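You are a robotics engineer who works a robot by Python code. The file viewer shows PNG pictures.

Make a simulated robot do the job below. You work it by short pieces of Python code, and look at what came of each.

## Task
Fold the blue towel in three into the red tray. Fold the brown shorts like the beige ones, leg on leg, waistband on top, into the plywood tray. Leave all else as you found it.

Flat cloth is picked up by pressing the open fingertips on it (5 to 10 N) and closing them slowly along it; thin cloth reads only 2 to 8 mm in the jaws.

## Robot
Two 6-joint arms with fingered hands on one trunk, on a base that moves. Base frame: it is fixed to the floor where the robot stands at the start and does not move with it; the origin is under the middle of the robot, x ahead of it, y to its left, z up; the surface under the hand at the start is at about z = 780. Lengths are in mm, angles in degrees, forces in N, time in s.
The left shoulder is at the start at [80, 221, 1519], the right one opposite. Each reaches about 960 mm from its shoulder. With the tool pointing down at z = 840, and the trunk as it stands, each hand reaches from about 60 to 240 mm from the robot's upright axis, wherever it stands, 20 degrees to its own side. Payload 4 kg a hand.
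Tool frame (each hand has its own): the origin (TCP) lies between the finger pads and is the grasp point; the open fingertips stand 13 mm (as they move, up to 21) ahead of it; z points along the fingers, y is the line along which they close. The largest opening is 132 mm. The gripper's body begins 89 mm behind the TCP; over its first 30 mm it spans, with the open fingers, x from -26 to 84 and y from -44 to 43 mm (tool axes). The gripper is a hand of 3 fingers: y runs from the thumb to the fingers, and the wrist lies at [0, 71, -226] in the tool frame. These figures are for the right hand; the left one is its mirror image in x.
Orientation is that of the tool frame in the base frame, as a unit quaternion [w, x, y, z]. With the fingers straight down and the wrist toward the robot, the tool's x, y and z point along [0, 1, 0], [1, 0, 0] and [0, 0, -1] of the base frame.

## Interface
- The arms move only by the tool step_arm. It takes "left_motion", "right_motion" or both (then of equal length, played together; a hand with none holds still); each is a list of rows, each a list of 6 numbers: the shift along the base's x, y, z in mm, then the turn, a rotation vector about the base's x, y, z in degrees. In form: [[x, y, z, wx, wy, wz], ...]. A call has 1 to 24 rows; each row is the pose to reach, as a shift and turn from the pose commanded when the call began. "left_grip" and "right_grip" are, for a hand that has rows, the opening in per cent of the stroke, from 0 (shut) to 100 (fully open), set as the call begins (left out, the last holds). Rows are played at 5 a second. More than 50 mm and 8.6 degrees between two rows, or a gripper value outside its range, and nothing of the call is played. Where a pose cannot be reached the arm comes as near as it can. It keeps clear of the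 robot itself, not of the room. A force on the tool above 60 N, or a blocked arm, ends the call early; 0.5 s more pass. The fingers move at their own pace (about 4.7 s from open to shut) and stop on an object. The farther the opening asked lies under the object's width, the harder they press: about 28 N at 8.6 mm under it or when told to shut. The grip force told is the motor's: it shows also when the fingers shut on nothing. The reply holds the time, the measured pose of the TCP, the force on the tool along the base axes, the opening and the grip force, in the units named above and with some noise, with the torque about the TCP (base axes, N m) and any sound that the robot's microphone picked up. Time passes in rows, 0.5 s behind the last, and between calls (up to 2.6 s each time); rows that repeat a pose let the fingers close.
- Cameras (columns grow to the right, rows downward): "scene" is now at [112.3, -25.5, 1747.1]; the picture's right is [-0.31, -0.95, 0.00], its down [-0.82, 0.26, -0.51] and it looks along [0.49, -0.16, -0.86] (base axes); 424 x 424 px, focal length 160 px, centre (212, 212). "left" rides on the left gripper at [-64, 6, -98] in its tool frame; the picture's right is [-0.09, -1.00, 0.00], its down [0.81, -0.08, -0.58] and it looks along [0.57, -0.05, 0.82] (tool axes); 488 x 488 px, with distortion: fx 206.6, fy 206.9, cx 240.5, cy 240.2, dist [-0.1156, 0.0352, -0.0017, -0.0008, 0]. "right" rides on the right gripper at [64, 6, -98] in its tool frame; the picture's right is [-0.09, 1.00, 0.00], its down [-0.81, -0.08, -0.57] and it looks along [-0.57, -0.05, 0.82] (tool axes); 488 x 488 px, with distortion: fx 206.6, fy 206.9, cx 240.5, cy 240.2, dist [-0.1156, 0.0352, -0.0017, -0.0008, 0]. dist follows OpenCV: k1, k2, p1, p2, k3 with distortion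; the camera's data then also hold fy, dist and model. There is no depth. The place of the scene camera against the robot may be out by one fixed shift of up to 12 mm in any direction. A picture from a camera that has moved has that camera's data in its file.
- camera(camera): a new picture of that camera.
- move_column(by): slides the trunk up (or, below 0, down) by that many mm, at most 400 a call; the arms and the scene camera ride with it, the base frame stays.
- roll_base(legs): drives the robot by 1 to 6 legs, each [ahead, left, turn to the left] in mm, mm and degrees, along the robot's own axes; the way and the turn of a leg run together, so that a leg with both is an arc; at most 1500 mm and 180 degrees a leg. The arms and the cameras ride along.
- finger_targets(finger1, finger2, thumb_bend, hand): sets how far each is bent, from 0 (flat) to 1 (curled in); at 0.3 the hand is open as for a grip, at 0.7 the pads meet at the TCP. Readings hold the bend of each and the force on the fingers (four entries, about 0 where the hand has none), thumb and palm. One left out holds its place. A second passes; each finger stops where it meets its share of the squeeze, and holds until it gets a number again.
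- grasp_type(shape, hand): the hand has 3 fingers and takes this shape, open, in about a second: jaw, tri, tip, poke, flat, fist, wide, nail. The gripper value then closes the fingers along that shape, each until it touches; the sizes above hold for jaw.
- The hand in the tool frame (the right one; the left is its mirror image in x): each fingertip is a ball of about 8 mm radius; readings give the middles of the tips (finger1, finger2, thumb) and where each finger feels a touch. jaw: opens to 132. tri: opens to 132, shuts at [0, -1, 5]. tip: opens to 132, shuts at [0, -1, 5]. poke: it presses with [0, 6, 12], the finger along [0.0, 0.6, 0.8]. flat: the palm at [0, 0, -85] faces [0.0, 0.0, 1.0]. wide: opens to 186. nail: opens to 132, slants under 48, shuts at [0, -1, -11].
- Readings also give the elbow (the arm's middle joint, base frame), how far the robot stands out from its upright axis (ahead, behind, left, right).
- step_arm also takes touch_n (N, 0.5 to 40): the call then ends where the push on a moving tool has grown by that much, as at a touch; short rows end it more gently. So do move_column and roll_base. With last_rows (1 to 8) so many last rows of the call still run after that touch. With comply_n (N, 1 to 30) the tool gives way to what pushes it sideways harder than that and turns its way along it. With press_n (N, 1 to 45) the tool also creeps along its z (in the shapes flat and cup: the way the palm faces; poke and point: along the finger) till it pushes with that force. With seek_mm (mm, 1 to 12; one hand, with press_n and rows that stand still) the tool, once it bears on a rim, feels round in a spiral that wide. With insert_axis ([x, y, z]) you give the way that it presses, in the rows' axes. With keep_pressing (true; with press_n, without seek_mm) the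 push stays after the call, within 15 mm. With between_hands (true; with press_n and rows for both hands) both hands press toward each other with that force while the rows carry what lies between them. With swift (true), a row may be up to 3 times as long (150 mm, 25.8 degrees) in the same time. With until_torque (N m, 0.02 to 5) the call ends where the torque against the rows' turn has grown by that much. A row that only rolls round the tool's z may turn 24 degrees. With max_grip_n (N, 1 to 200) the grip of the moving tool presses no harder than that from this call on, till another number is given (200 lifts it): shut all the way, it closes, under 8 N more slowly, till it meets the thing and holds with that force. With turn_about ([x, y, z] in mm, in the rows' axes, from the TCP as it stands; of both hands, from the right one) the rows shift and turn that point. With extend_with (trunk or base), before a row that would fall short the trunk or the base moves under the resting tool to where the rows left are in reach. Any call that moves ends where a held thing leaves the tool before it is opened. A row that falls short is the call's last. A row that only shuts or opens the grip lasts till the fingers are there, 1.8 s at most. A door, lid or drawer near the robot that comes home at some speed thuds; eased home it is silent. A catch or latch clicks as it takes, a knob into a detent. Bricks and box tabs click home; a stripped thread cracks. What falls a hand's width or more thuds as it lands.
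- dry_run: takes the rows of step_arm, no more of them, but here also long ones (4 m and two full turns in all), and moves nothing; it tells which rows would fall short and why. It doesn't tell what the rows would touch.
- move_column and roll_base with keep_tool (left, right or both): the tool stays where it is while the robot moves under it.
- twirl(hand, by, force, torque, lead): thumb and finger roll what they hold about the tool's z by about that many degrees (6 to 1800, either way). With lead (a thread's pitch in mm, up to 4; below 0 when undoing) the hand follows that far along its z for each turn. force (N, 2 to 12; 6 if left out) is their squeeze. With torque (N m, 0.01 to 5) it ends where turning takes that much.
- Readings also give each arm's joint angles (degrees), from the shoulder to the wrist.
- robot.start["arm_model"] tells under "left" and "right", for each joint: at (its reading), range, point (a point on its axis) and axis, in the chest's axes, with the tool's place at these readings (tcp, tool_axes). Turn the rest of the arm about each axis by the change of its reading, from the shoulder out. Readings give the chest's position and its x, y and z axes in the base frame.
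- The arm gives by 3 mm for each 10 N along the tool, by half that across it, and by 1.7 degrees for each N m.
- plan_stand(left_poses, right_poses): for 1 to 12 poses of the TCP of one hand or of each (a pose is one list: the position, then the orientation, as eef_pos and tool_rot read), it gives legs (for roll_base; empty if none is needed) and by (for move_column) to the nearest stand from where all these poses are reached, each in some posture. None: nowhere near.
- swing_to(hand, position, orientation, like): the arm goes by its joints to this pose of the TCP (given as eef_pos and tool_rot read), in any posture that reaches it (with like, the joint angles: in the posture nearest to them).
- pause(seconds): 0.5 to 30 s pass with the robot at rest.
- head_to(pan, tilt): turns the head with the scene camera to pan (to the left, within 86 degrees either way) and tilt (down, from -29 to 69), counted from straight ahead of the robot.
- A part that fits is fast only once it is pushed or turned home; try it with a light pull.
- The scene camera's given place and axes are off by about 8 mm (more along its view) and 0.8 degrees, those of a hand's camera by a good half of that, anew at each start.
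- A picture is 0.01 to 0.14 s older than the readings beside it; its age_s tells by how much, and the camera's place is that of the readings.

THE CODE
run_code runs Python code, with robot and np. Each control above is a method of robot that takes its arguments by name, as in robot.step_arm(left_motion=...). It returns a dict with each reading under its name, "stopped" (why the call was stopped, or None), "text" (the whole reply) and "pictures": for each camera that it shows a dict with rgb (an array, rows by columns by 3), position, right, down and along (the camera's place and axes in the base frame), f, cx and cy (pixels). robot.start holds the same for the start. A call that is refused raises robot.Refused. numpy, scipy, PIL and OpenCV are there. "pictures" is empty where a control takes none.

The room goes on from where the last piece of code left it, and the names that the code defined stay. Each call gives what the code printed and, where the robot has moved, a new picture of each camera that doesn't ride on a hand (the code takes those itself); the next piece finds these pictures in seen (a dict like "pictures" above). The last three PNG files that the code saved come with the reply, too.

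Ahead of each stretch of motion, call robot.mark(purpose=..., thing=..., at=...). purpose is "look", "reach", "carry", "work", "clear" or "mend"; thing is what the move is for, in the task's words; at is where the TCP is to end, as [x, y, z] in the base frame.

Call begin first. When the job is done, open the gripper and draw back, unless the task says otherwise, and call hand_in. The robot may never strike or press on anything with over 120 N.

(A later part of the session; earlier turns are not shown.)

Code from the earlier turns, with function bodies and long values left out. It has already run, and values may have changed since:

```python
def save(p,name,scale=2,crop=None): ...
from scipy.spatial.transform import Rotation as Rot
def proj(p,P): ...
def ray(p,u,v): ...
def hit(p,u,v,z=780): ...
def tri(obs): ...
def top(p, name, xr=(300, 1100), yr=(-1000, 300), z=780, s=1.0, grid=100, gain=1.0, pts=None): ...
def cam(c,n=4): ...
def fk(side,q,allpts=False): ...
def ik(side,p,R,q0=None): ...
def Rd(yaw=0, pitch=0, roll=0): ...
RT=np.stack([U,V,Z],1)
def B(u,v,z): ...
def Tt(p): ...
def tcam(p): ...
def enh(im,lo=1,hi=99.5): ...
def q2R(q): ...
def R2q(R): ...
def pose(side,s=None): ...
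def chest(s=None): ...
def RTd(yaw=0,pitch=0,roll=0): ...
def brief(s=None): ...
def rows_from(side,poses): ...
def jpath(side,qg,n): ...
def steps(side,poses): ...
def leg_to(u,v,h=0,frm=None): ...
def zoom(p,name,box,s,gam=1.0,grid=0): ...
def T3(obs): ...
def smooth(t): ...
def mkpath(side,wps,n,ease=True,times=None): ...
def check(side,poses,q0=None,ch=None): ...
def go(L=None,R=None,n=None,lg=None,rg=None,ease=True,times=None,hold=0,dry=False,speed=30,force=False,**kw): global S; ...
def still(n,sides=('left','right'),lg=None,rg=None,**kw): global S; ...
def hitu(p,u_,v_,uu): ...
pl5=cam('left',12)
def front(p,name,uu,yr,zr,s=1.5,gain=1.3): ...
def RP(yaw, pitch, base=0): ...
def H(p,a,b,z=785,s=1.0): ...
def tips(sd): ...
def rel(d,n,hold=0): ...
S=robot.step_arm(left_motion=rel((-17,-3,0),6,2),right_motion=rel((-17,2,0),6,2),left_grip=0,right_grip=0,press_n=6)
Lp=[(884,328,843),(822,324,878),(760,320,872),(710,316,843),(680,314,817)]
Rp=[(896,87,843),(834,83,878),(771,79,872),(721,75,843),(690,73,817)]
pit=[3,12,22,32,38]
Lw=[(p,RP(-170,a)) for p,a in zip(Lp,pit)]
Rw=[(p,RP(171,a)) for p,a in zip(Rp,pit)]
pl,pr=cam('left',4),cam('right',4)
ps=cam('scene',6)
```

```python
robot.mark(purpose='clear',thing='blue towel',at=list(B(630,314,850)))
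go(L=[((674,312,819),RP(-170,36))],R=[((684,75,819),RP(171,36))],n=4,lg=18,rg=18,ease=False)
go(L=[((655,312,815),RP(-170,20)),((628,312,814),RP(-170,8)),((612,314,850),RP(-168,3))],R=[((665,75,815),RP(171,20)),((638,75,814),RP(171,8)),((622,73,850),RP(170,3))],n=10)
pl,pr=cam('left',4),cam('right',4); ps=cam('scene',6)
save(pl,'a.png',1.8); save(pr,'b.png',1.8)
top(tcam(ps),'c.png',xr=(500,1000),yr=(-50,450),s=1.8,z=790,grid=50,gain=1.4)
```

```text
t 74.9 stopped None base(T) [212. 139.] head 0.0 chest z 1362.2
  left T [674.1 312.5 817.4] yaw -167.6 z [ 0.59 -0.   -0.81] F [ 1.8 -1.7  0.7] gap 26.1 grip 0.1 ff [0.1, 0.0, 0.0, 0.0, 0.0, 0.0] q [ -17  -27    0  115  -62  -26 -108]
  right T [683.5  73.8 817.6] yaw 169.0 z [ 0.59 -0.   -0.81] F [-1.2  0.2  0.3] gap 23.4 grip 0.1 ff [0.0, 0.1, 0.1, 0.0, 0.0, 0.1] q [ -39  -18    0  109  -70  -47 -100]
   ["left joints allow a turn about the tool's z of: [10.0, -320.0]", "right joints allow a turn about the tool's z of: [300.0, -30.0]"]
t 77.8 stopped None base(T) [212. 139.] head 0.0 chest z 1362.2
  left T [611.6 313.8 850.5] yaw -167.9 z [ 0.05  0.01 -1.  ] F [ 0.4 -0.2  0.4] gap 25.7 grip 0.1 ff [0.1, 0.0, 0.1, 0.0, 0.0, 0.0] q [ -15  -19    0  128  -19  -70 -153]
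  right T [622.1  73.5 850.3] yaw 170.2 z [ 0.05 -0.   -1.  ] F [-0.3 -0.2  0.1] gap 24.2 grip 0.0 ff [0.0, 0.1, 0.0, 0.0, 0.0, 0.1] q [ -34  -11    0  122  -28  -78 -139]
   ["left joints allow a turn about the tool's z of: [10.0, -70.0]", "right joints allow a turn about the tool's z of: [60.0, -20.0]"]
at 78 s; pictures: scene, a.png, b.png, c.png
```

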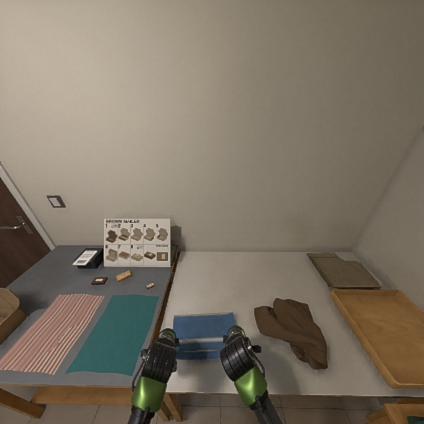

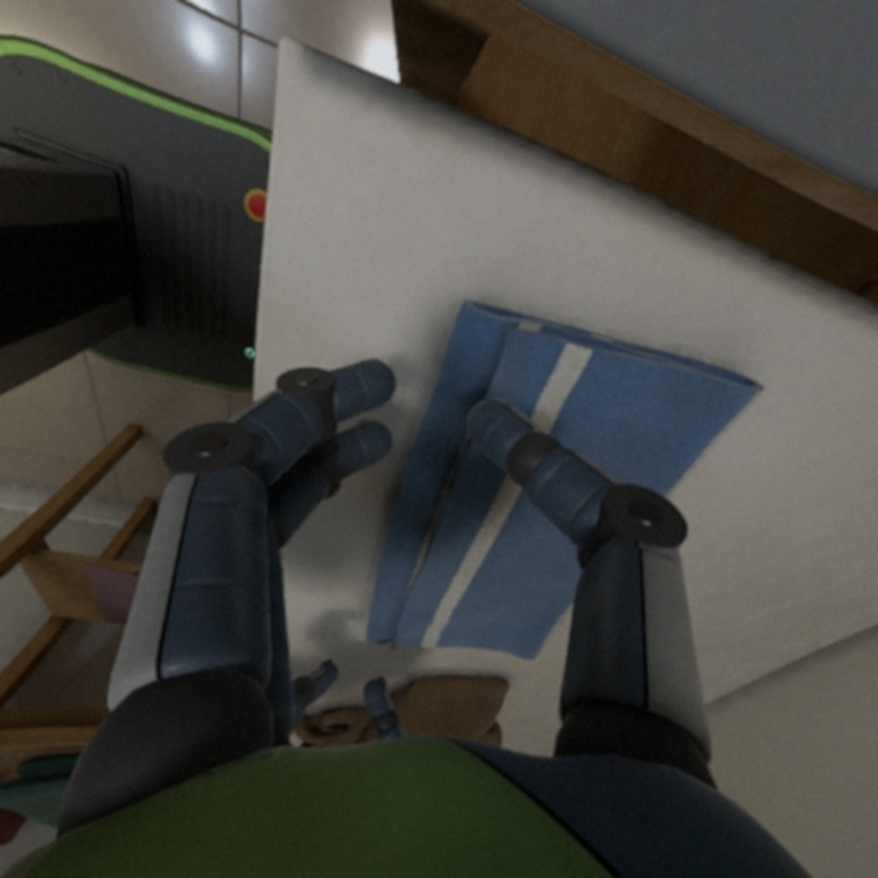

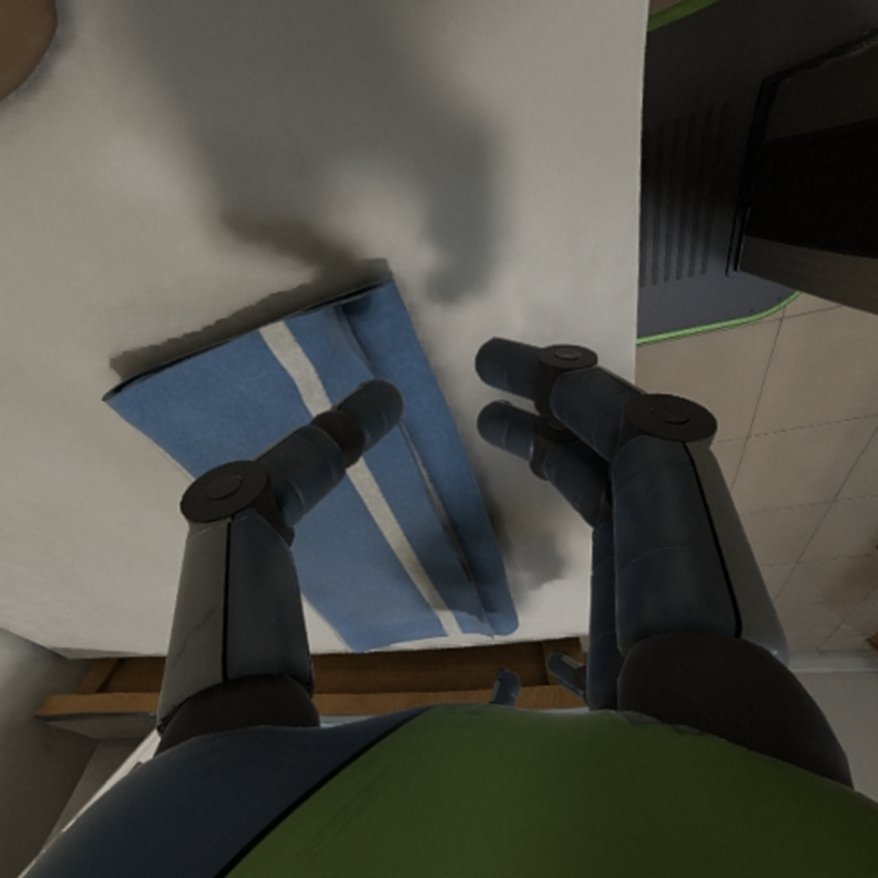

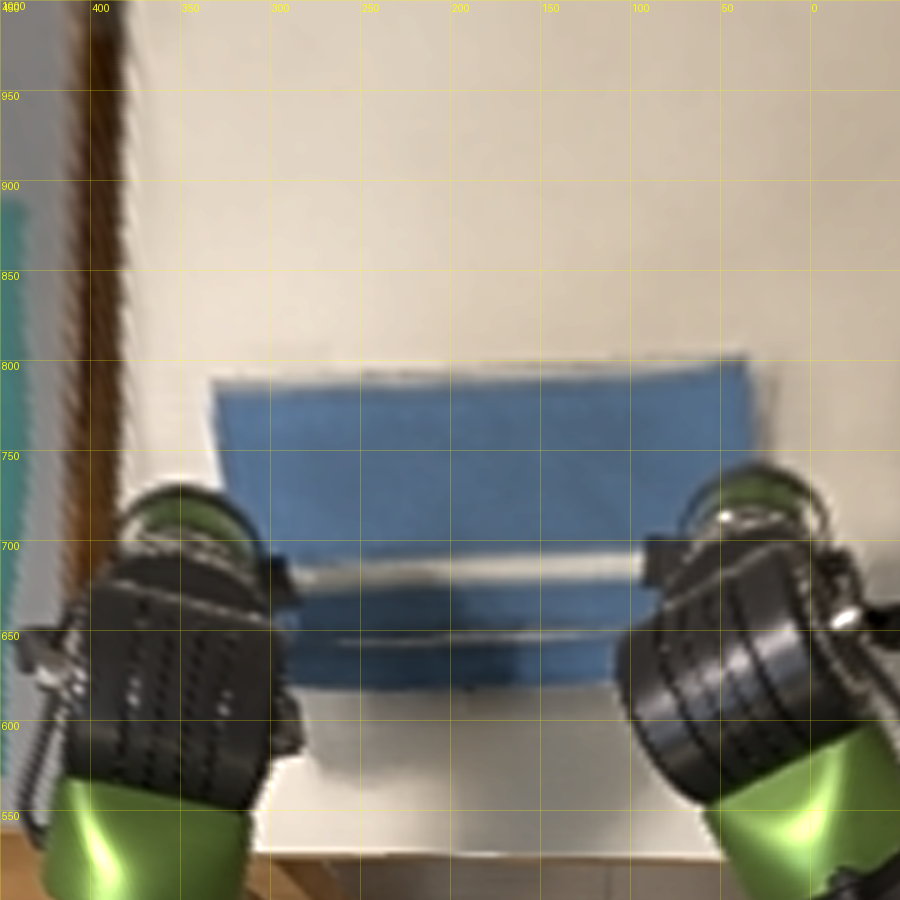

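```python
for z in (788,795): print(z,'farL',H(pl,763,387,z,1.8),'nearL',H(pl,466,300,z,1.8),'farR',H(pr,103,399,z,1.8),'nearR',H(pr,393,279,z,1.8),'topL',H(pl,510,329,z,1.8),'topR',H(pr,334,306,z,1.8))
print(T3([(pl,763/1.8,387/1.8),(pr,352/1.8,652/1.8)]),T3([(pl,532/1.8,659/1.8),(pr,103/1.8,399/1.8)]))
def chest_at(u,v,h,cz):
    C=RT@Rot.from_euler('z',h,degrees=True).as_matrix(); return B(u,v,cz)+C@np.array([5.7,0,0]),C
def yawrange(side,Tp,ch,h):
    ok=[]
    sg=-1 if side=='left' else 1
    for y in range(60,215,5):
        e,q=check(side,[(B(*Tp),RTd(h+sg*y))],q0=[-10,0,0,100,-15,-60,-min(y-15,170)],ch=ch)
        if e[0]<2: ok.append(sg*y)
    return (ok[0],ok[-1]) if ok else None
for (ub,vb,h) in [(170,-200,-130),(190,-230,-140),(150,-220,-125),(200,-250,-130),(230,-220,-130)]:
    ch=chest_at(ub,vb,h,1340)
    print((ub,vb,h),[yawrange('left',(u,-800,z),ch,h) for u,z in ((-90,770),(40,900))],[yawrange('right',(u,-560,z),ch,h) for u,z in ((-90,770),(40,900))])
```

```text
788 farL [797.5 346.2 788. ] nearL [622.2 338.6 788. ] farR [813.8  56.  788. ] nearR [633.7  40.9 788. ] topL [645.7 332.3 788. ] topR [662.4  45.  788. ]
795 farL [788.2 347.4 795. ] nearL [620.6 340.2 795. ] farR [804.4  54.1 795. ] nearR [632.2  39.7 795. ] topL [643.1 334.2 795. ] topR [659.6  43.5 795. ]
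(array([780.8, 348.2, 798.6]), array([2.3, 1.2])) (array([794.6,  52.2, 803.9]), array([0.8, 1.6]))
(170, -200, -130) [(-60, -175), (-85, -160)] [(105, 205), (150, 210)]
(190, -230, -140) [(-60, -170), (-85, -155)] [(110, 210), (155, 210)]
(150, -220, -125) [(-60, -180), (-95, -165)] [(105, 205), (150, 210)]
(200, -250, -130) [(-60, -180), (-95, -170)] [(105, 200), (150, 210)]
(230, -220, -130) [(-60, -180), (-90, -170)] [(100, 200), (145, 210)]
at 78 s; pictures: none, as the robot has not moved
```

```python
robot.mark(purpose='reach',thing='blue towel',at=list(B(769,325,802)))
RL=RTd(-150,8); RR=RTd(165,8)
go(L=[((740,322,850),RTd(-153,6)),((770,325,830),RL),((770,325,808),RL)],R=[((750,76,850),RTd(166,6)),((782,76,830),RR),((782,76,808),RR)],lg=41,rg=37,n=9)
pl,pr=cam('left',4),cam('right',4)
print(np.round(tips('left')),np.round(tips('right')))
top(tcam(pl),'a.png',xr=(690,850),yr=(240,400),s=4,z=790,grid=20,gain=1.7,pts=tips('left'))
top(tcam(pr),'b.png',xr=(700,860),yr=(0,160),s=4,z=790,grid=20,gain=1.5,pts=tips('right'))
save(pr,'c.png',1.8)
```

```text
t 80.2 stopped None base(T) [212. 139.] head 0.0 chest z 1362.2
  left T [770.1 324.9 807.3] yaw -150.0 z [-0.12 -0.07 -0.99] F [ 0.5 -0.1  0.1] gap 54.2 grip 0.0 ff [0.1, 0.0, 0.1, 0.0, 0.1, 0.0] q [  -7   10    0   93  -19  -77 -143]
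  right T [782.1  76.1 807. ] yaw 164.7 z [-0.14  0.04 -0.99] F [-0.1 -0.   1.6] gap 48.8 grip 0.1 ff [0.0, 0.0, 0.0, 0.0, 0.1, 0.0] q [ -20   16    0   85  -18  -75 -144]
   ["left joints allow a turn about the tool's z of: [20.0, -70.0]", "right joints allow a turn about the tool's z of: [80.0, -20.0]"]
[[733. 318. 808.]
 [746. 297. 807.]
 [800. 343. 798.]] [[748.  72. 807.]
 [754.  97. 807.]
 [813.  68. 798.]]
at 80 s; pictures: scene, a.png, b.png, c.png
```

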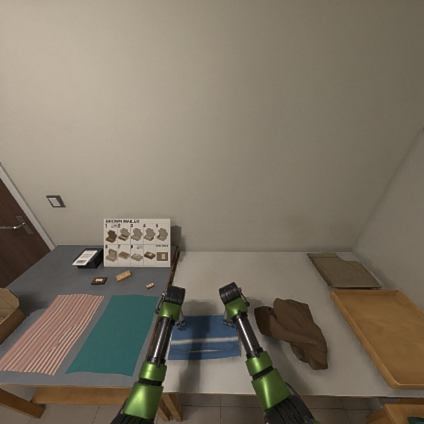

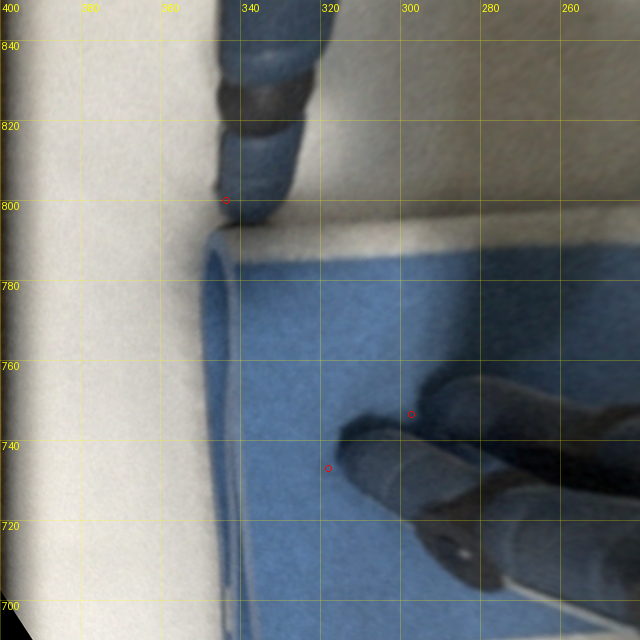

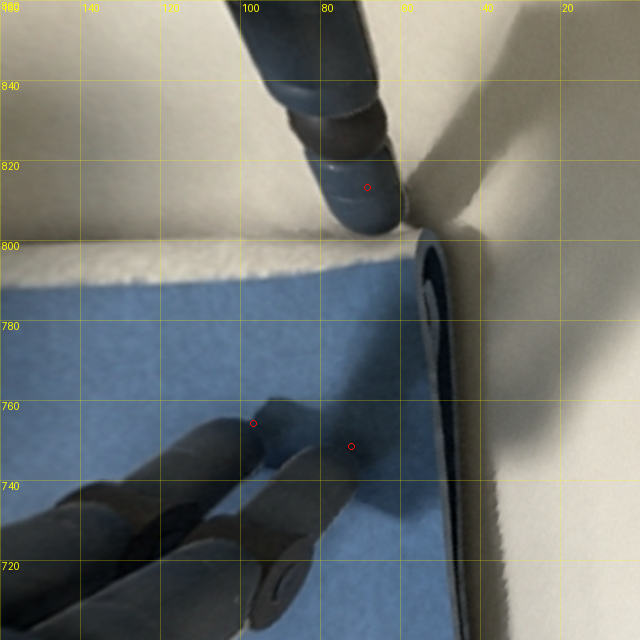

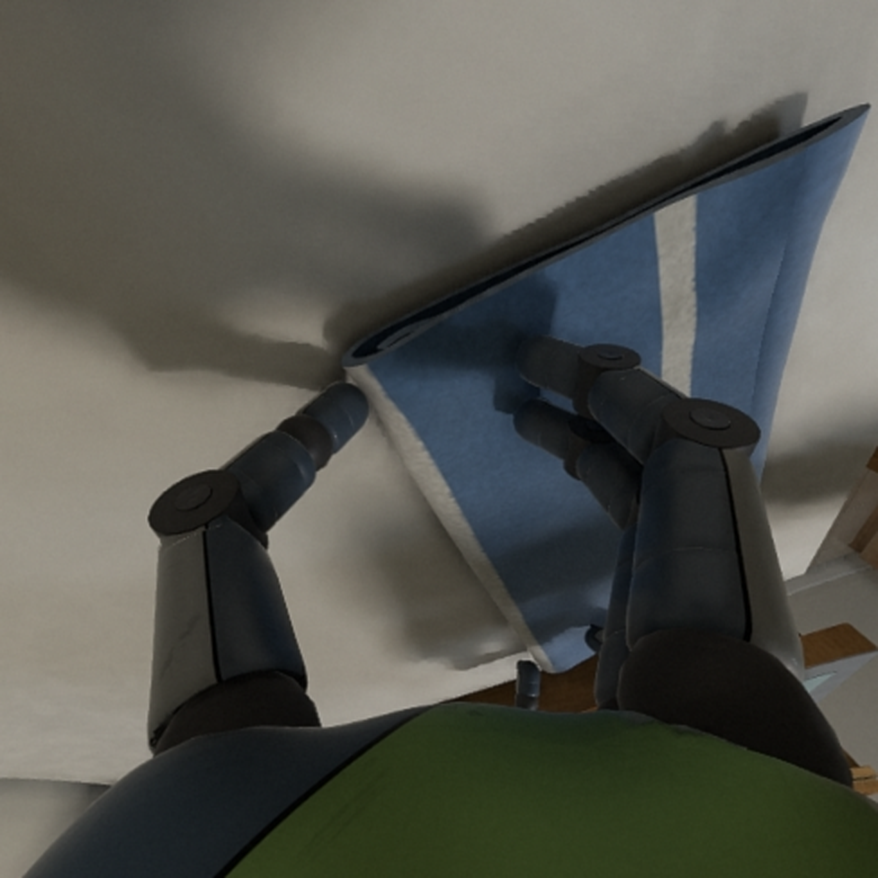

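```python
robot.mark(purpose='work',thing='blue towel',at=list(B(750,310,800)))
S=robot.step_arm(left_motion=rel((4,-3,-7),2,2),right_motion=rel((1,2,-7),2,2),press_n=6); brief()
S=robot.step_arm(left_motion=rel((-22,-12,0),9,2),right_motion=rel((-22,5,0),9,2),left_grip=0,right_grip=0,press_n=6); brief()
pl,pr=cam('left',4),cam('right',4); save(pl,'a.png',1.8); save(pr,'b.png',1.8)
```

```text
t 81.7 stopped None base(T) [212. 140.] head 0.0 chest z 1362.3
  left T [773.5 322.7 799.1] yaw -149.9 z [-0.11 -0.07 -0.99] F [-2.3  3.3  9.9] gap 53.8 grip 0.0 ff [0.0, 0.0, 0.0, 0.1, 7.4, 0.0] q [  -8   11    0   91  -20  -76 -142]
  right T [782.5  77.7 800.1] yaw 164.8 z [-0.14  0.04 -0.99] F [-0.9 -0.7  3.4] gap 49.1 grip 0.1 ff [0.0, 0.1, 0.0, 0.0, 0.0, 0.0] q [ -20   16    0   84  -18  -74 -144]
   ["left joints allow a turn about the tool's z of: [20.0, -70.0]", "right joints allow a turn about the tool's z of: [80.0, -20.0]"]
t 84.5 stopped None base(T) [212. 139.] head 0.0 chest z 1362.2
  left T [751.5 309.4 800.9] yaw -150.1 z [-0.12 -0.07 -0.99] F [-1.  -0.9  6.2] gap 7.0 grip 27.9 ff [0.0, 0.0, 0.0, 0.0, 0.0, 0.0] q [  -9    8    0   95  -20  -78 -141]
  right T [760.2  82.8 802. ] yaw 164.9 z [-0.14  0.04 -0.99] F [-0.1  0.6  6.3] gap 7.4 grip 27.7 ff [0.1, 0.0, 0.0, 0.0, 0.0, 0.0] q [ -22   13    0   88  -19  -76 -142]
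   ["left joints allow a turn about the tool's z of: [20.0, -70.0]", "right joints allow a turn about the tool's z of: [80.0, -20.0]"]
at 85 s; pictures: scene, a.png, b.png
```

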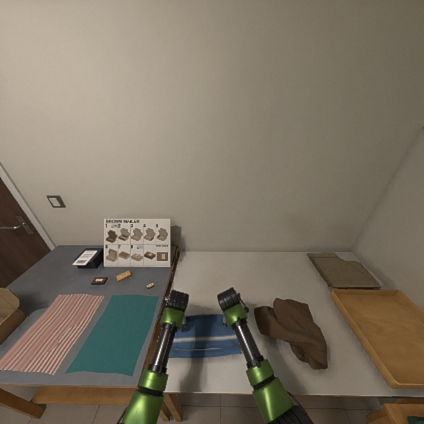

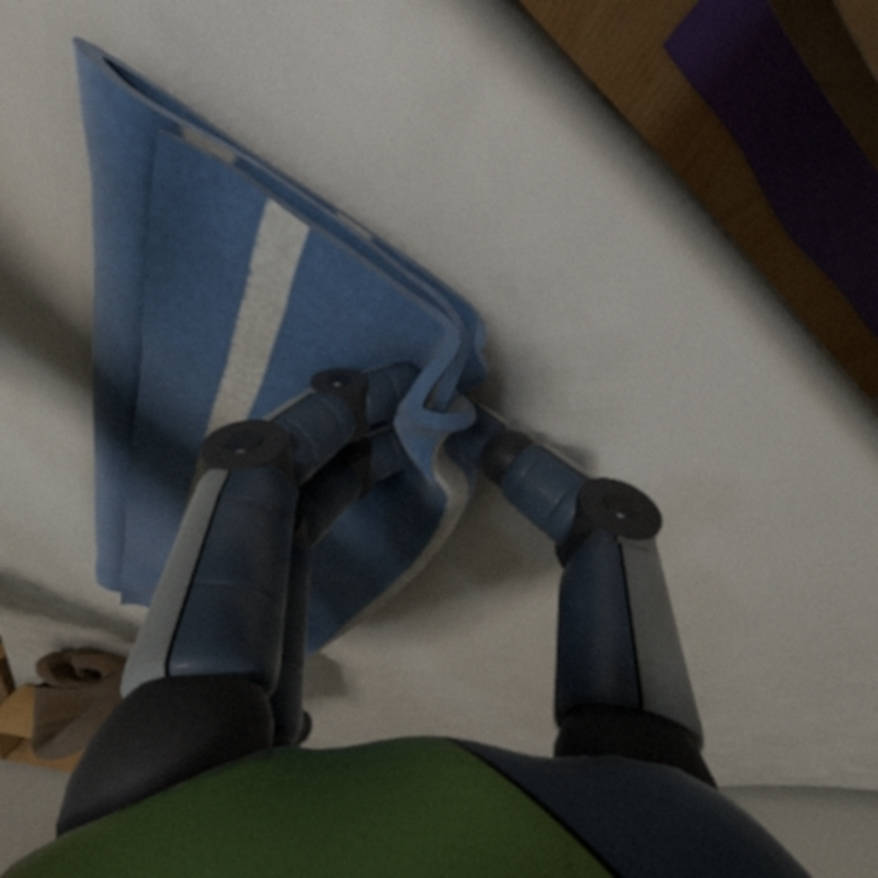

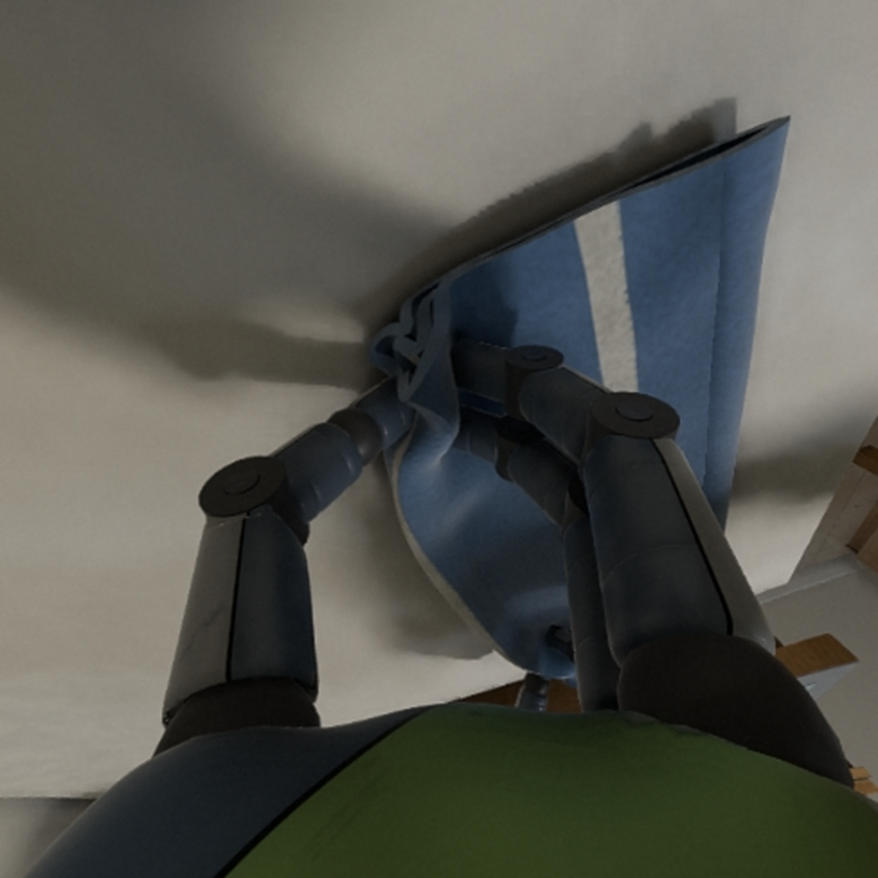

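```python
robot.mark(purpose='carry',thing='blue towel',at=list(B(700,255,1060)))
go(L=[((745,311,840),None),((715,308,930),RTd(-152,3)),((712,285,1010),RTd(-155,0))],R=[((754,81,840),None),((722,76,930),RTd(165,3)),((712,52,1010),RTd(163,0))],n=11)
S=robot.move_column(by=60); brief()
pl,pr=cam('left',4),cam('right',4); save(pl,'a.png',1.8); save(pr,'b.png',1.8)
ps=cam('scene',8); front(ps,'c.png',712,(-50,400),(800,1150),s=2)
print(H(pl5,88,183,0))
```

```text
t 87.4 stopped None base(T) [212. 139.] head 0.0 chest z 1362.2
  left T [ 711.7  284.3 1007.8] yaw -154.9 z [-0. -0. -1.] F [ 0.1 -2.6 -0.5] gap 6.6 grip 28.1 ff [0.0, 0.0, 0.0, 0.0, 0.0, 0.1] q [ -17   12    0  126  -26 -105 -153]
  right T [ 712.7   52.3 1007.4] yaw 163.1 z [ 0.  0. -1.] F [-0.2  2.8  0.3] gap 7.4 grip 27.8 ff [0.0, 0.0, 0.0, 0.0, 0.0, 0.0] q [ -24   14    0  124  -25 -103 -153]
   ["left joints allow a turn about the tool's z of: [20.0, -20.0]", "right joints allow a turn about the tool's z of: [30.0, -20.0]"]
t 88.7 stopped None base(T) [212. 139.] head 0.0 chest z 1421.8
  left T [ 711.6  284.4 1067.5] yaw -154.9 z [-0. -0. -1.] F [ 0.  -3.1 -0.8] gap 6.6 grip 27.9 ff [0.0, 0.1, 0.0, 0.0, 0.0, 0.1] q [ -17   12    0  126  -26 -105 -153]
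  right T [ 712.2   52.2 1067. ] yaw 163.1 z [ 0.  0. -1.] F [-0.5  2.8 -0.4] gap 7.4 grip 28.3 ff [0.0, 0.1, 0.0, 0.0, 0.0, 0.1] q [ -24   14    0  124  -25 -104 -153]
[ -80.7 -487.8    0. ]
at 90 s; pictures: scene, a.png, b.png, c.png
```

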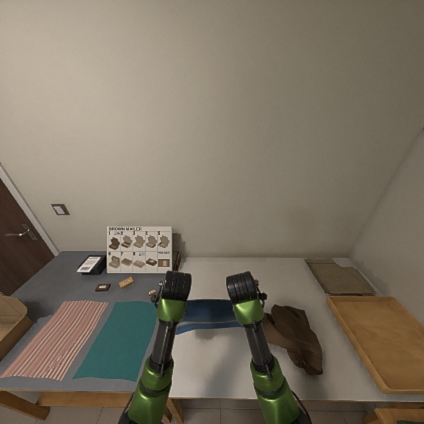

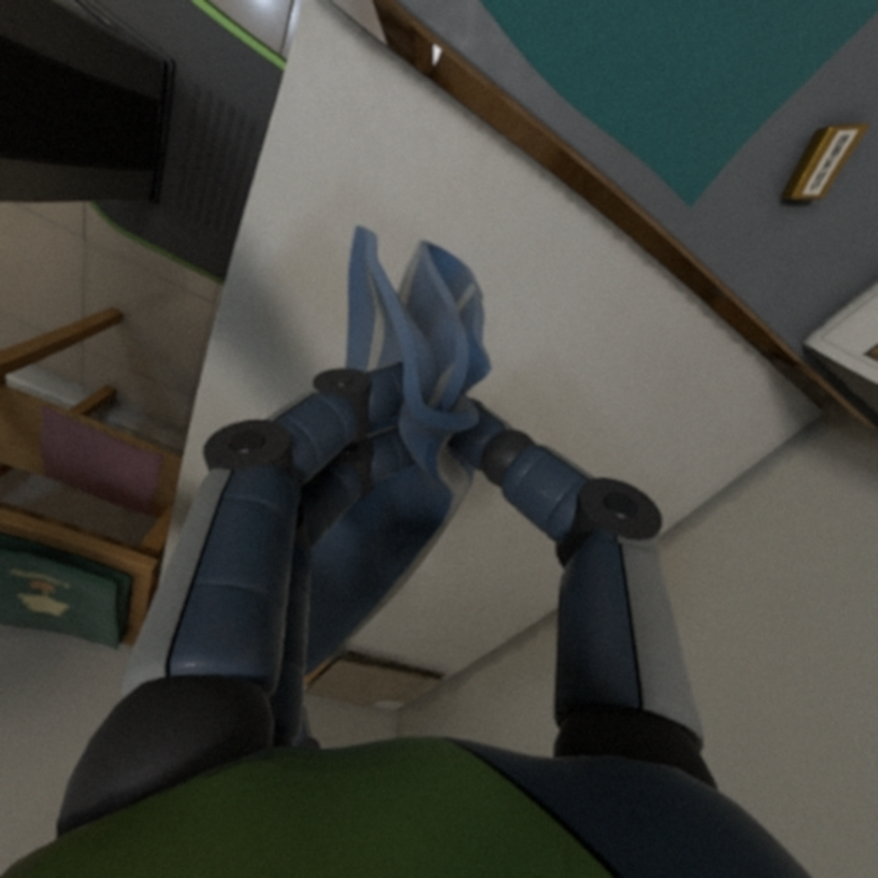

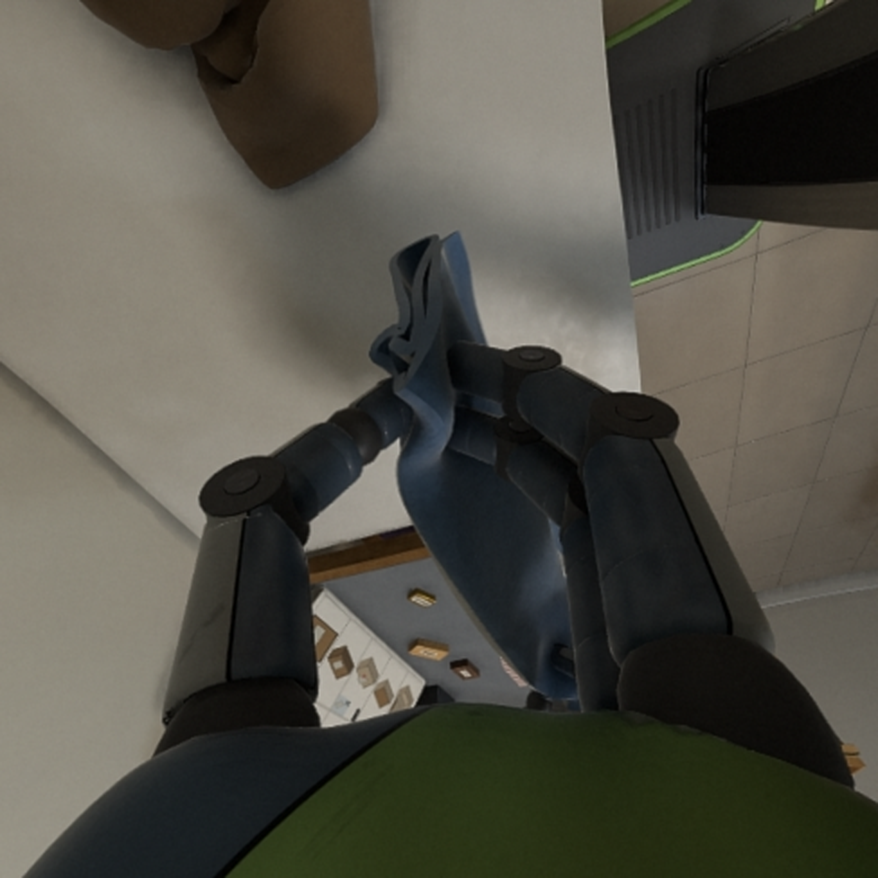

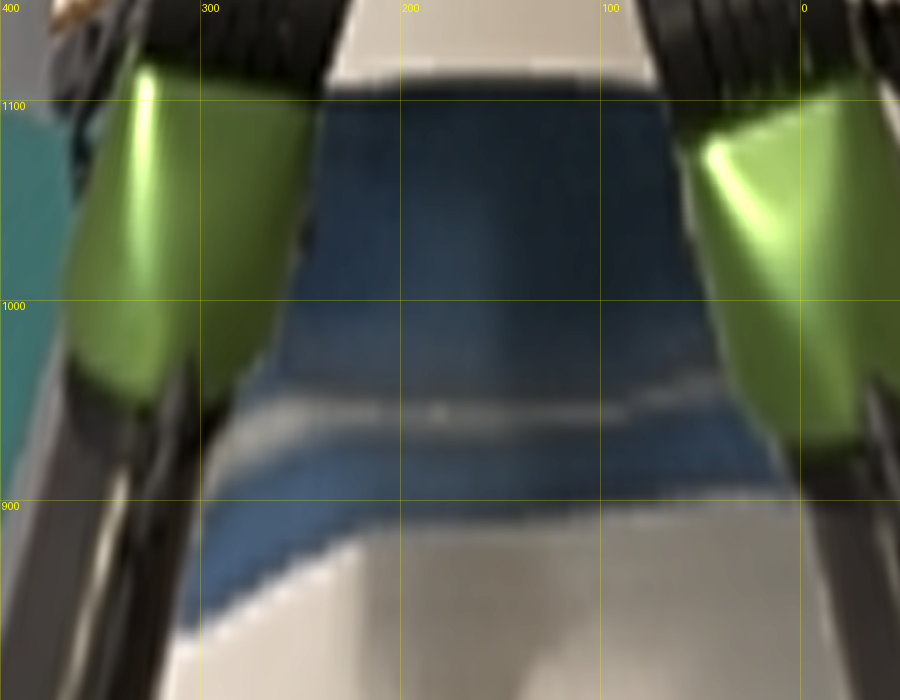

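```python
robot.mark(purpose='carry',thing='blue towel',at=list(B(-30,-680,1060)))
l1=leg_to(190,-40,-65); m=B(190,-40,0)
l2=leg_to(190,-210,-130,frm=[m[0],m[1],-77])
print(l1,l2)
S=robot.roll_base(legs=[l1,l2]); brief(); print(S['stands out'])
pl,pr=cam('left',6),cam('right',6); ps=cam('scene',8)
save(ps,'s.png',2.5); save(pl,'a.png',1.8); save(pr,'b.png',1.8)
```

```text
[81.92713498201142, -172.48908865954985, -65.0] [177.9351267907425, 23.425603850531225, -65.0]
t 96.0 stopped None base(T) [ 191. -205.] head -130.5 chest z 1421.7
  left T [ -27.1 -678.9 1068. ] yaw 74.5 z [ 0.    0.01 -1.  ] F [-2.6  1.7 -0.3] gap 6.6 grip 27.7 ff [0.0, 0.0, 0.0, 0.1, 0.0, 0.1] q [ -17   12    0  126  -26 -105 -153]
  right T [-203.9 -528.4 1067.8] yaw 32.7 z [-0. -0. -1.] F [ 2.3 -2.3  0.5] gap 7.0 grip 28.4 ff [0.0, 0.1, 0.0, 0.0, 0.0, 0.0] q [ -24   14    0  124  -25 -104 -153]
[560.0, 290.0, 310.0, 320.0]
at 97 s; pictures: scene, s.png, a.png, b.png
```

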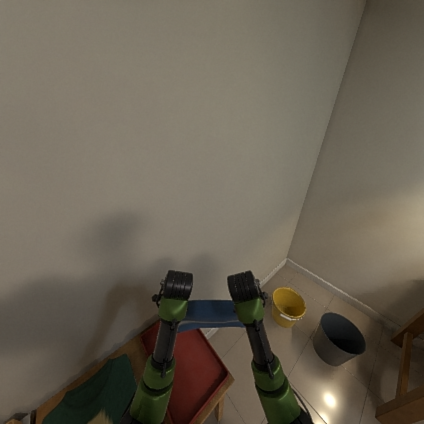

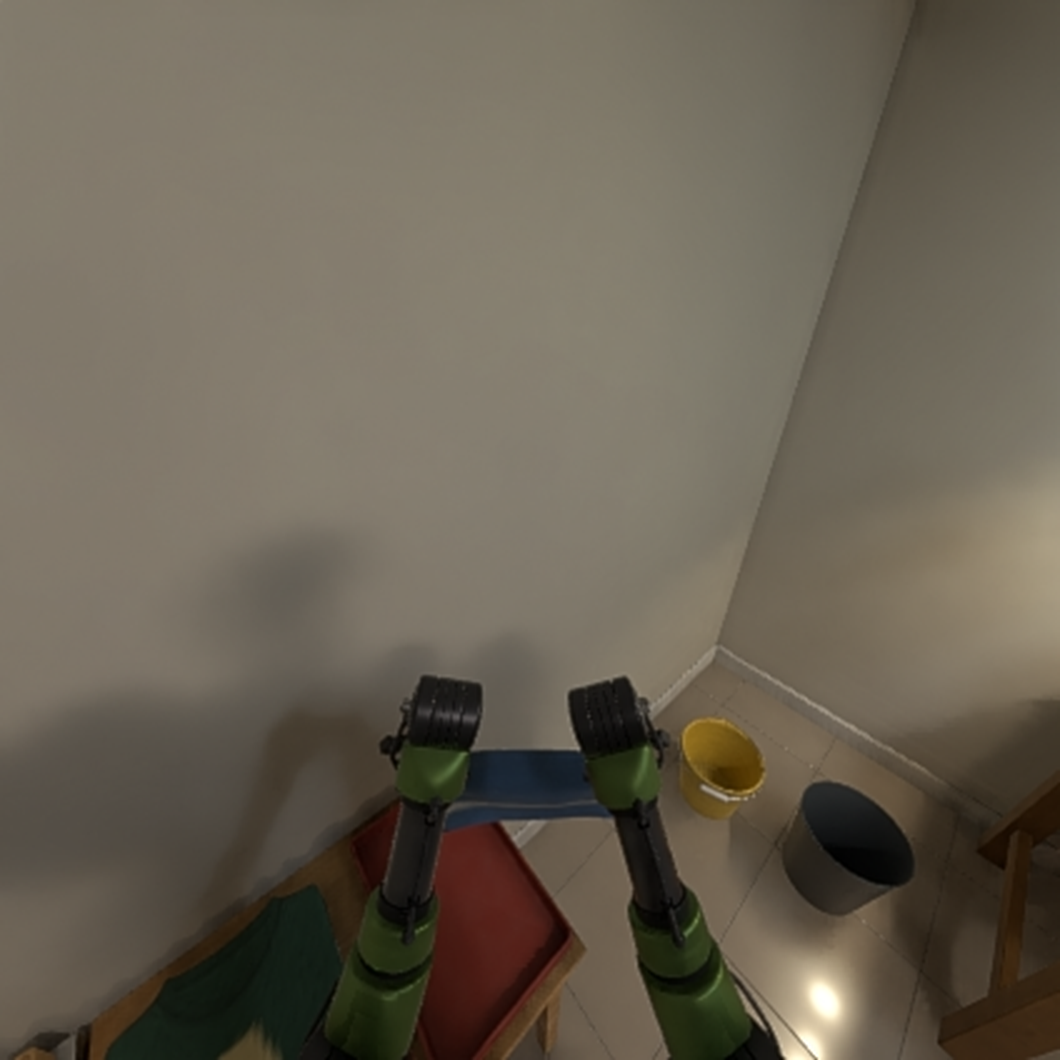

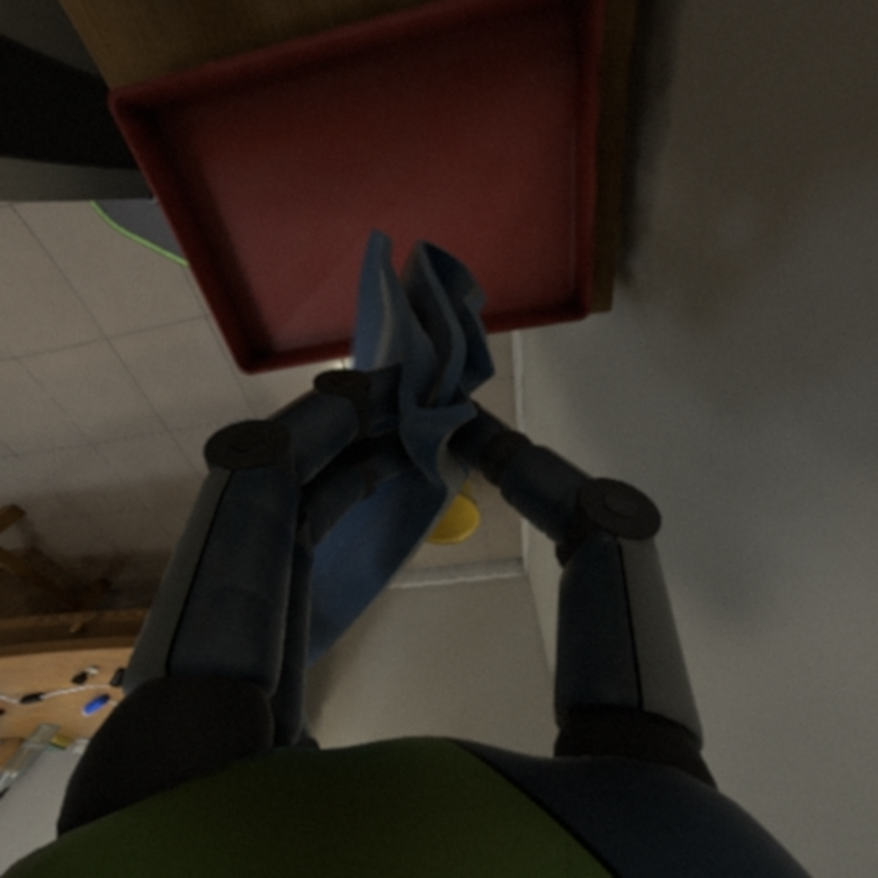

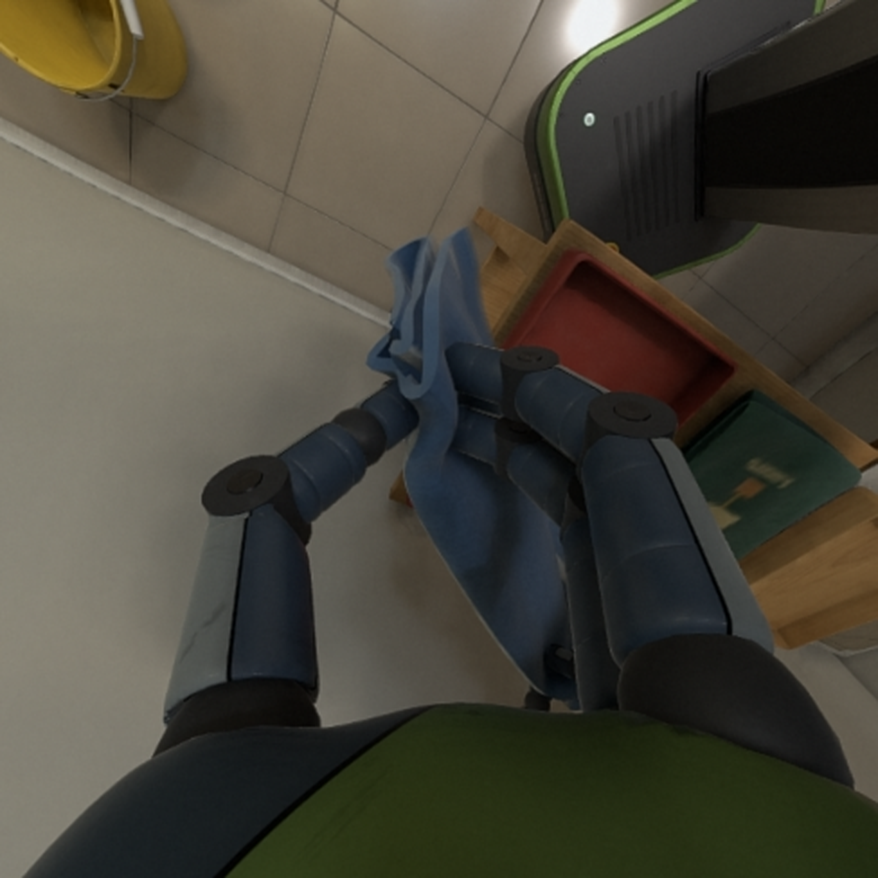

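```python
plt_,prt_,pst_=cam('left',10),cam('right',10),cam('scene',10)
def P_(a,b,s): return ((a+.5)/s-.5,(b+.5)/s-.5)
print('rim near -u',T3([(plt_,*P_(243,374,1.8)),(prt_,*P_(583,250,1.8))]),T3([(plt_,*P_(243,374,1.8)),(pst_,*P_(573,931,2.5))]))
print('rim near +u',T3([(plt_,*P_(108,93,1.8)),(prt_,*P_(738,367,1.8))]))
print('rim far +u',T3([(plt_,*P_(603,-8,1.8)),(pst_,*P_(350,838,2.5))]))
print('table corner',T3([(prt_,*P_(567,219,1.8)),(pst_,*P_(586,949,2.5))]))
zoom(plt_,'a.png',(40,0,380,230),3.2,0.6,20)
zoom(prt_,'b.png',(250,105,430,250),5.5,0.6,20)
top(tcam(plt_),'c.png',xr=(-200,200),yr=(-950,-400),s=2,z=790,grid=50,gain=2.5)
```

```text
rim near -u (array([ -96. , -455.6,  816.3]), array([1.2, 1.4])) (array([-107.4, -448. ,  801.8]), array([2.4, 1.4]))
rim near +u (array([ 138.4, -457.6,  812.2]), array([0.1, 0. ]))
rim far +u (array([ 120.4, -815.2,  814.9]), array([3.7, 0.5]))
table corner (array([-114.4, -430.7,  782.6]), array([5.5, 2.3]))
at 97 s; pictures: a.png, b.png, c.png
```

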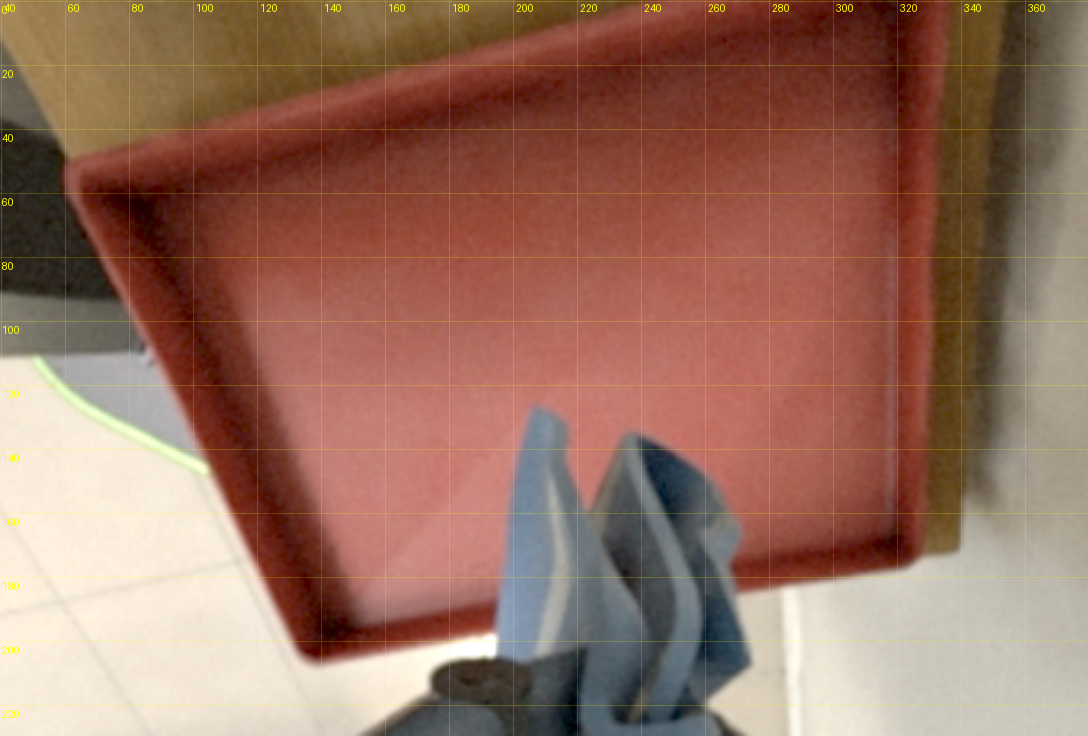

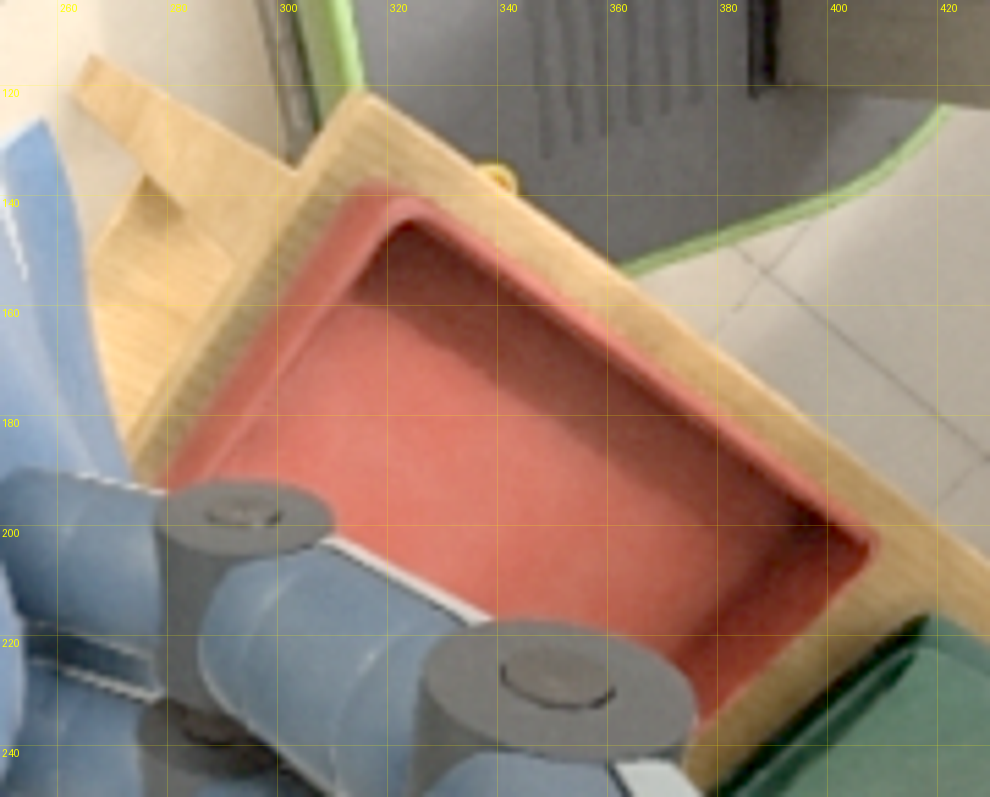

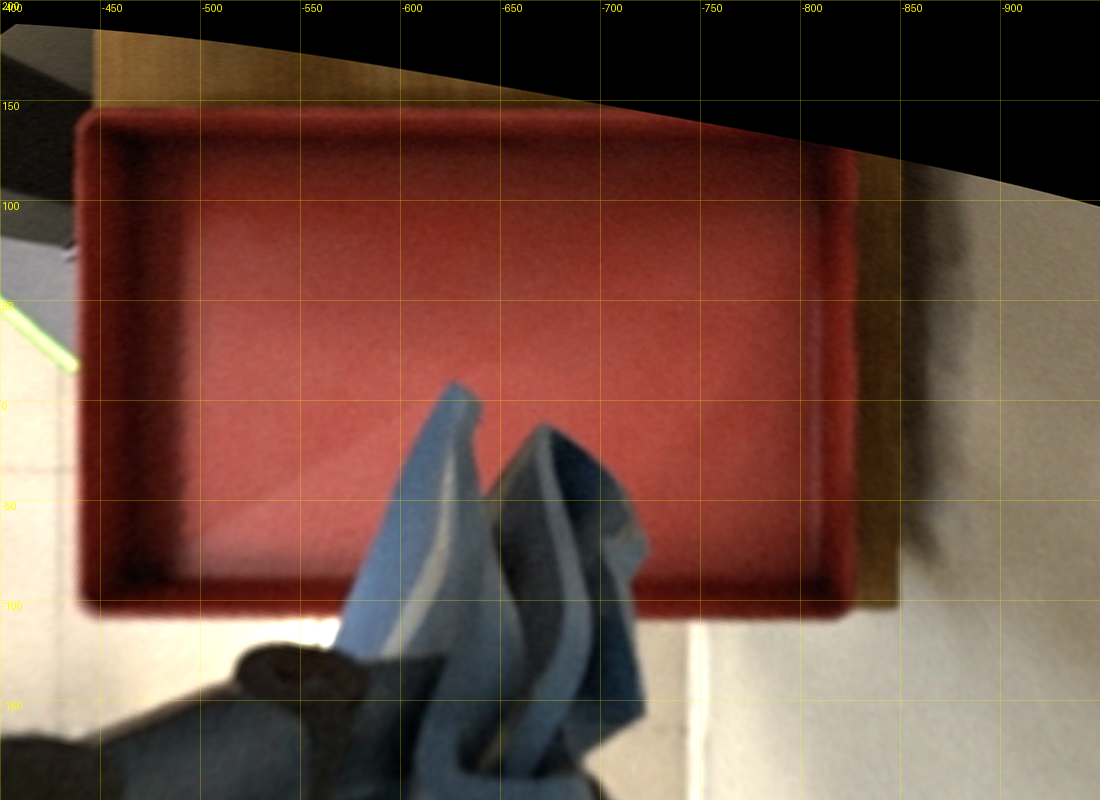

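```python
for nm,(a,b) in dict(n_plus=(59.5,52),n_minus=(135,207),f_minus=(327,175),f_plus=(335,2),side=(200,15)).items(): print(nm,H(plt_,a,b,814))
for cz in (1421,1480):
  ch=chest_at(191,-205,-130.5,cz); print(cz)
  for u,z in ((90,1000),(95,930),(40,880),(-24,803)):
    print(u,z,yawrange('left',(u,-752,z),ch,-130.5),yawrange('right',(u,-524,z),ch,-130.5))
```

```text
n_plus [ 137.4 -458.   814. ]
n_minus [ -96.8 -457.   814. ]
f_minus [ -97.7 -817.   814. ]
f_plus [ 117.4 -818.5  814. ]
side [ 136.3 -654.6  814. ]
1421
90 1000 (-95, -160) (160, 210)
95 930 (-80, -160) (145, 210)
40 880 (-75, -170) (130, 210)
-24 803 (-60, -175) (100, 210)
1480
90 1000 (-85, -165) (150, 210)
95 930 (-70, -165) (135, 210)
40 880 (-60, -170) (115, 210)
-24 803 (-60, -175) (75, 210)
at 97 s; pictures: none, as the robot has not moved
```

```python
def pair(c0,a0,c1,a1,d0,d1,yl0,yl1,yr0,yr1,k=5):
    L=[];R=[]
    for t in np.arange(1,k+1)/k:
        c=np.array(c0)*(1-t)+np.array(c1)*t; a=np.radians(a0+(a1-a0)*t); d=(d0+(d1-d0)*t)/2*np.array([np.cos(a),np.sin(a),0])
        L.append((tuple(c+d),RTd(yl0+(yl1-yl0)*t))); R.append((tuple(c-d),RTd(yr0+(yr1-yr0)*t)))
    return L,R
robot.mark(purpose='carry',thing='blue towel',at=list(B(88,-752,955)))
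S=robot.move_column(by=55); brief()
pL,pR=Tt(pose('left')[0]),Tt(pose('right')[0]); dd=pL-pR; a0=np.degrees(np.arctan2(dd[1],dd[0])); print(a0,np.linalg.norm(dd))
Lw,Rw=pair((pL+pR)/2,a0,(85,-638,960),-90,np.linalg.norm(dd),229,74.5,68,32.7,13)
for sd,w in (('left',Lw),('right',Rw)):
    e,q=check(sd,mkpath(sd,w,12)); print(e.round(),q[-1].round())
go(L=Lw,R=Rw,n=16,times=[1,2,3,4,5])
pl,pr=cam('left',6),cam('right',6); ps=cam('scene',8)
save(np.clip(pl['rgb']*1.6,0,255),'a.png',1.8); save(np.clip(pr['rgb']*1.5,0,255),'b.png',1.8); zoom(ps,'c.png',(90,280,260,424),5,0.7)
```

```text
t 98.2 stopped None base(T) [ 190. -205.] head -130.5 chest z 1476.7
  left T [ -27.8 -678.4 1122.3] yaw 74.6 z [ 0.    0.01 -1.  ] F [-1.9  1.8 -0.1] gap 6.6 grip 27.9 ff [0.0, 0.0, 0.1, 0.1, 0.0, 0.1] q [ -17   12    0  126  -26 -105 -153]
  right T [-204.4 -528.6 1121.9] yaw 33.0 z [-0. -0. -1.] F [ 1.9 -1.5 -0.9] gap 7.0 grip 28.1 ff [0.0, 0.0, 0.1, 0.1, 0.0, 0.0] q [ -24   14    0  124  -25 -103 -154]
-40.29863939174028 231.5447257011051
[0. 0. 0. 0. 0. 0. 0. 0. 0. 0. 0. 0.] [   6.   -5.    0.  115.   -9.  -72. -167.]
[0. 0. 0. 0. 0. 0. 0. 0. 0. 0. 0. 0.] [ -66.    8.    0.  100.  -43. -112.  -93.]
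t 102.7 stopped None base(T) [ 190. -205.] head -130.5 chest z 1476.4
  left T [  86.2 -752.4  958.5] yaw 67.9 z [ 0.    0.01 -1.  ] F [-0.6  6.   0.2] gap 6.6 grip 28.2 ff [0.1, 0.0, 0.0, 0.1, 0.1, 0.0] q [   6   -5    0  116   -8  -72 -168]
  right T [  84.6 -525.7  961.2] yaw 12.8 z [-0.01 -0.01 -1.  ] F [-0.6 -5.8  0.5] gap 7.4 grip 27.7 ff [0.1, 0.0, 0.0, 0.1, 0.1, 0.0] q [ -66    8    0  101  -43 -112  -93]
   ["left joints allow a turn about the tool's z of: [0.0, -10.0]", "right joints allow a turn about the tool's z of: [0.0, -80.0]"]
at 103 s; pictures: scene, a.png, b.png, c.png
```

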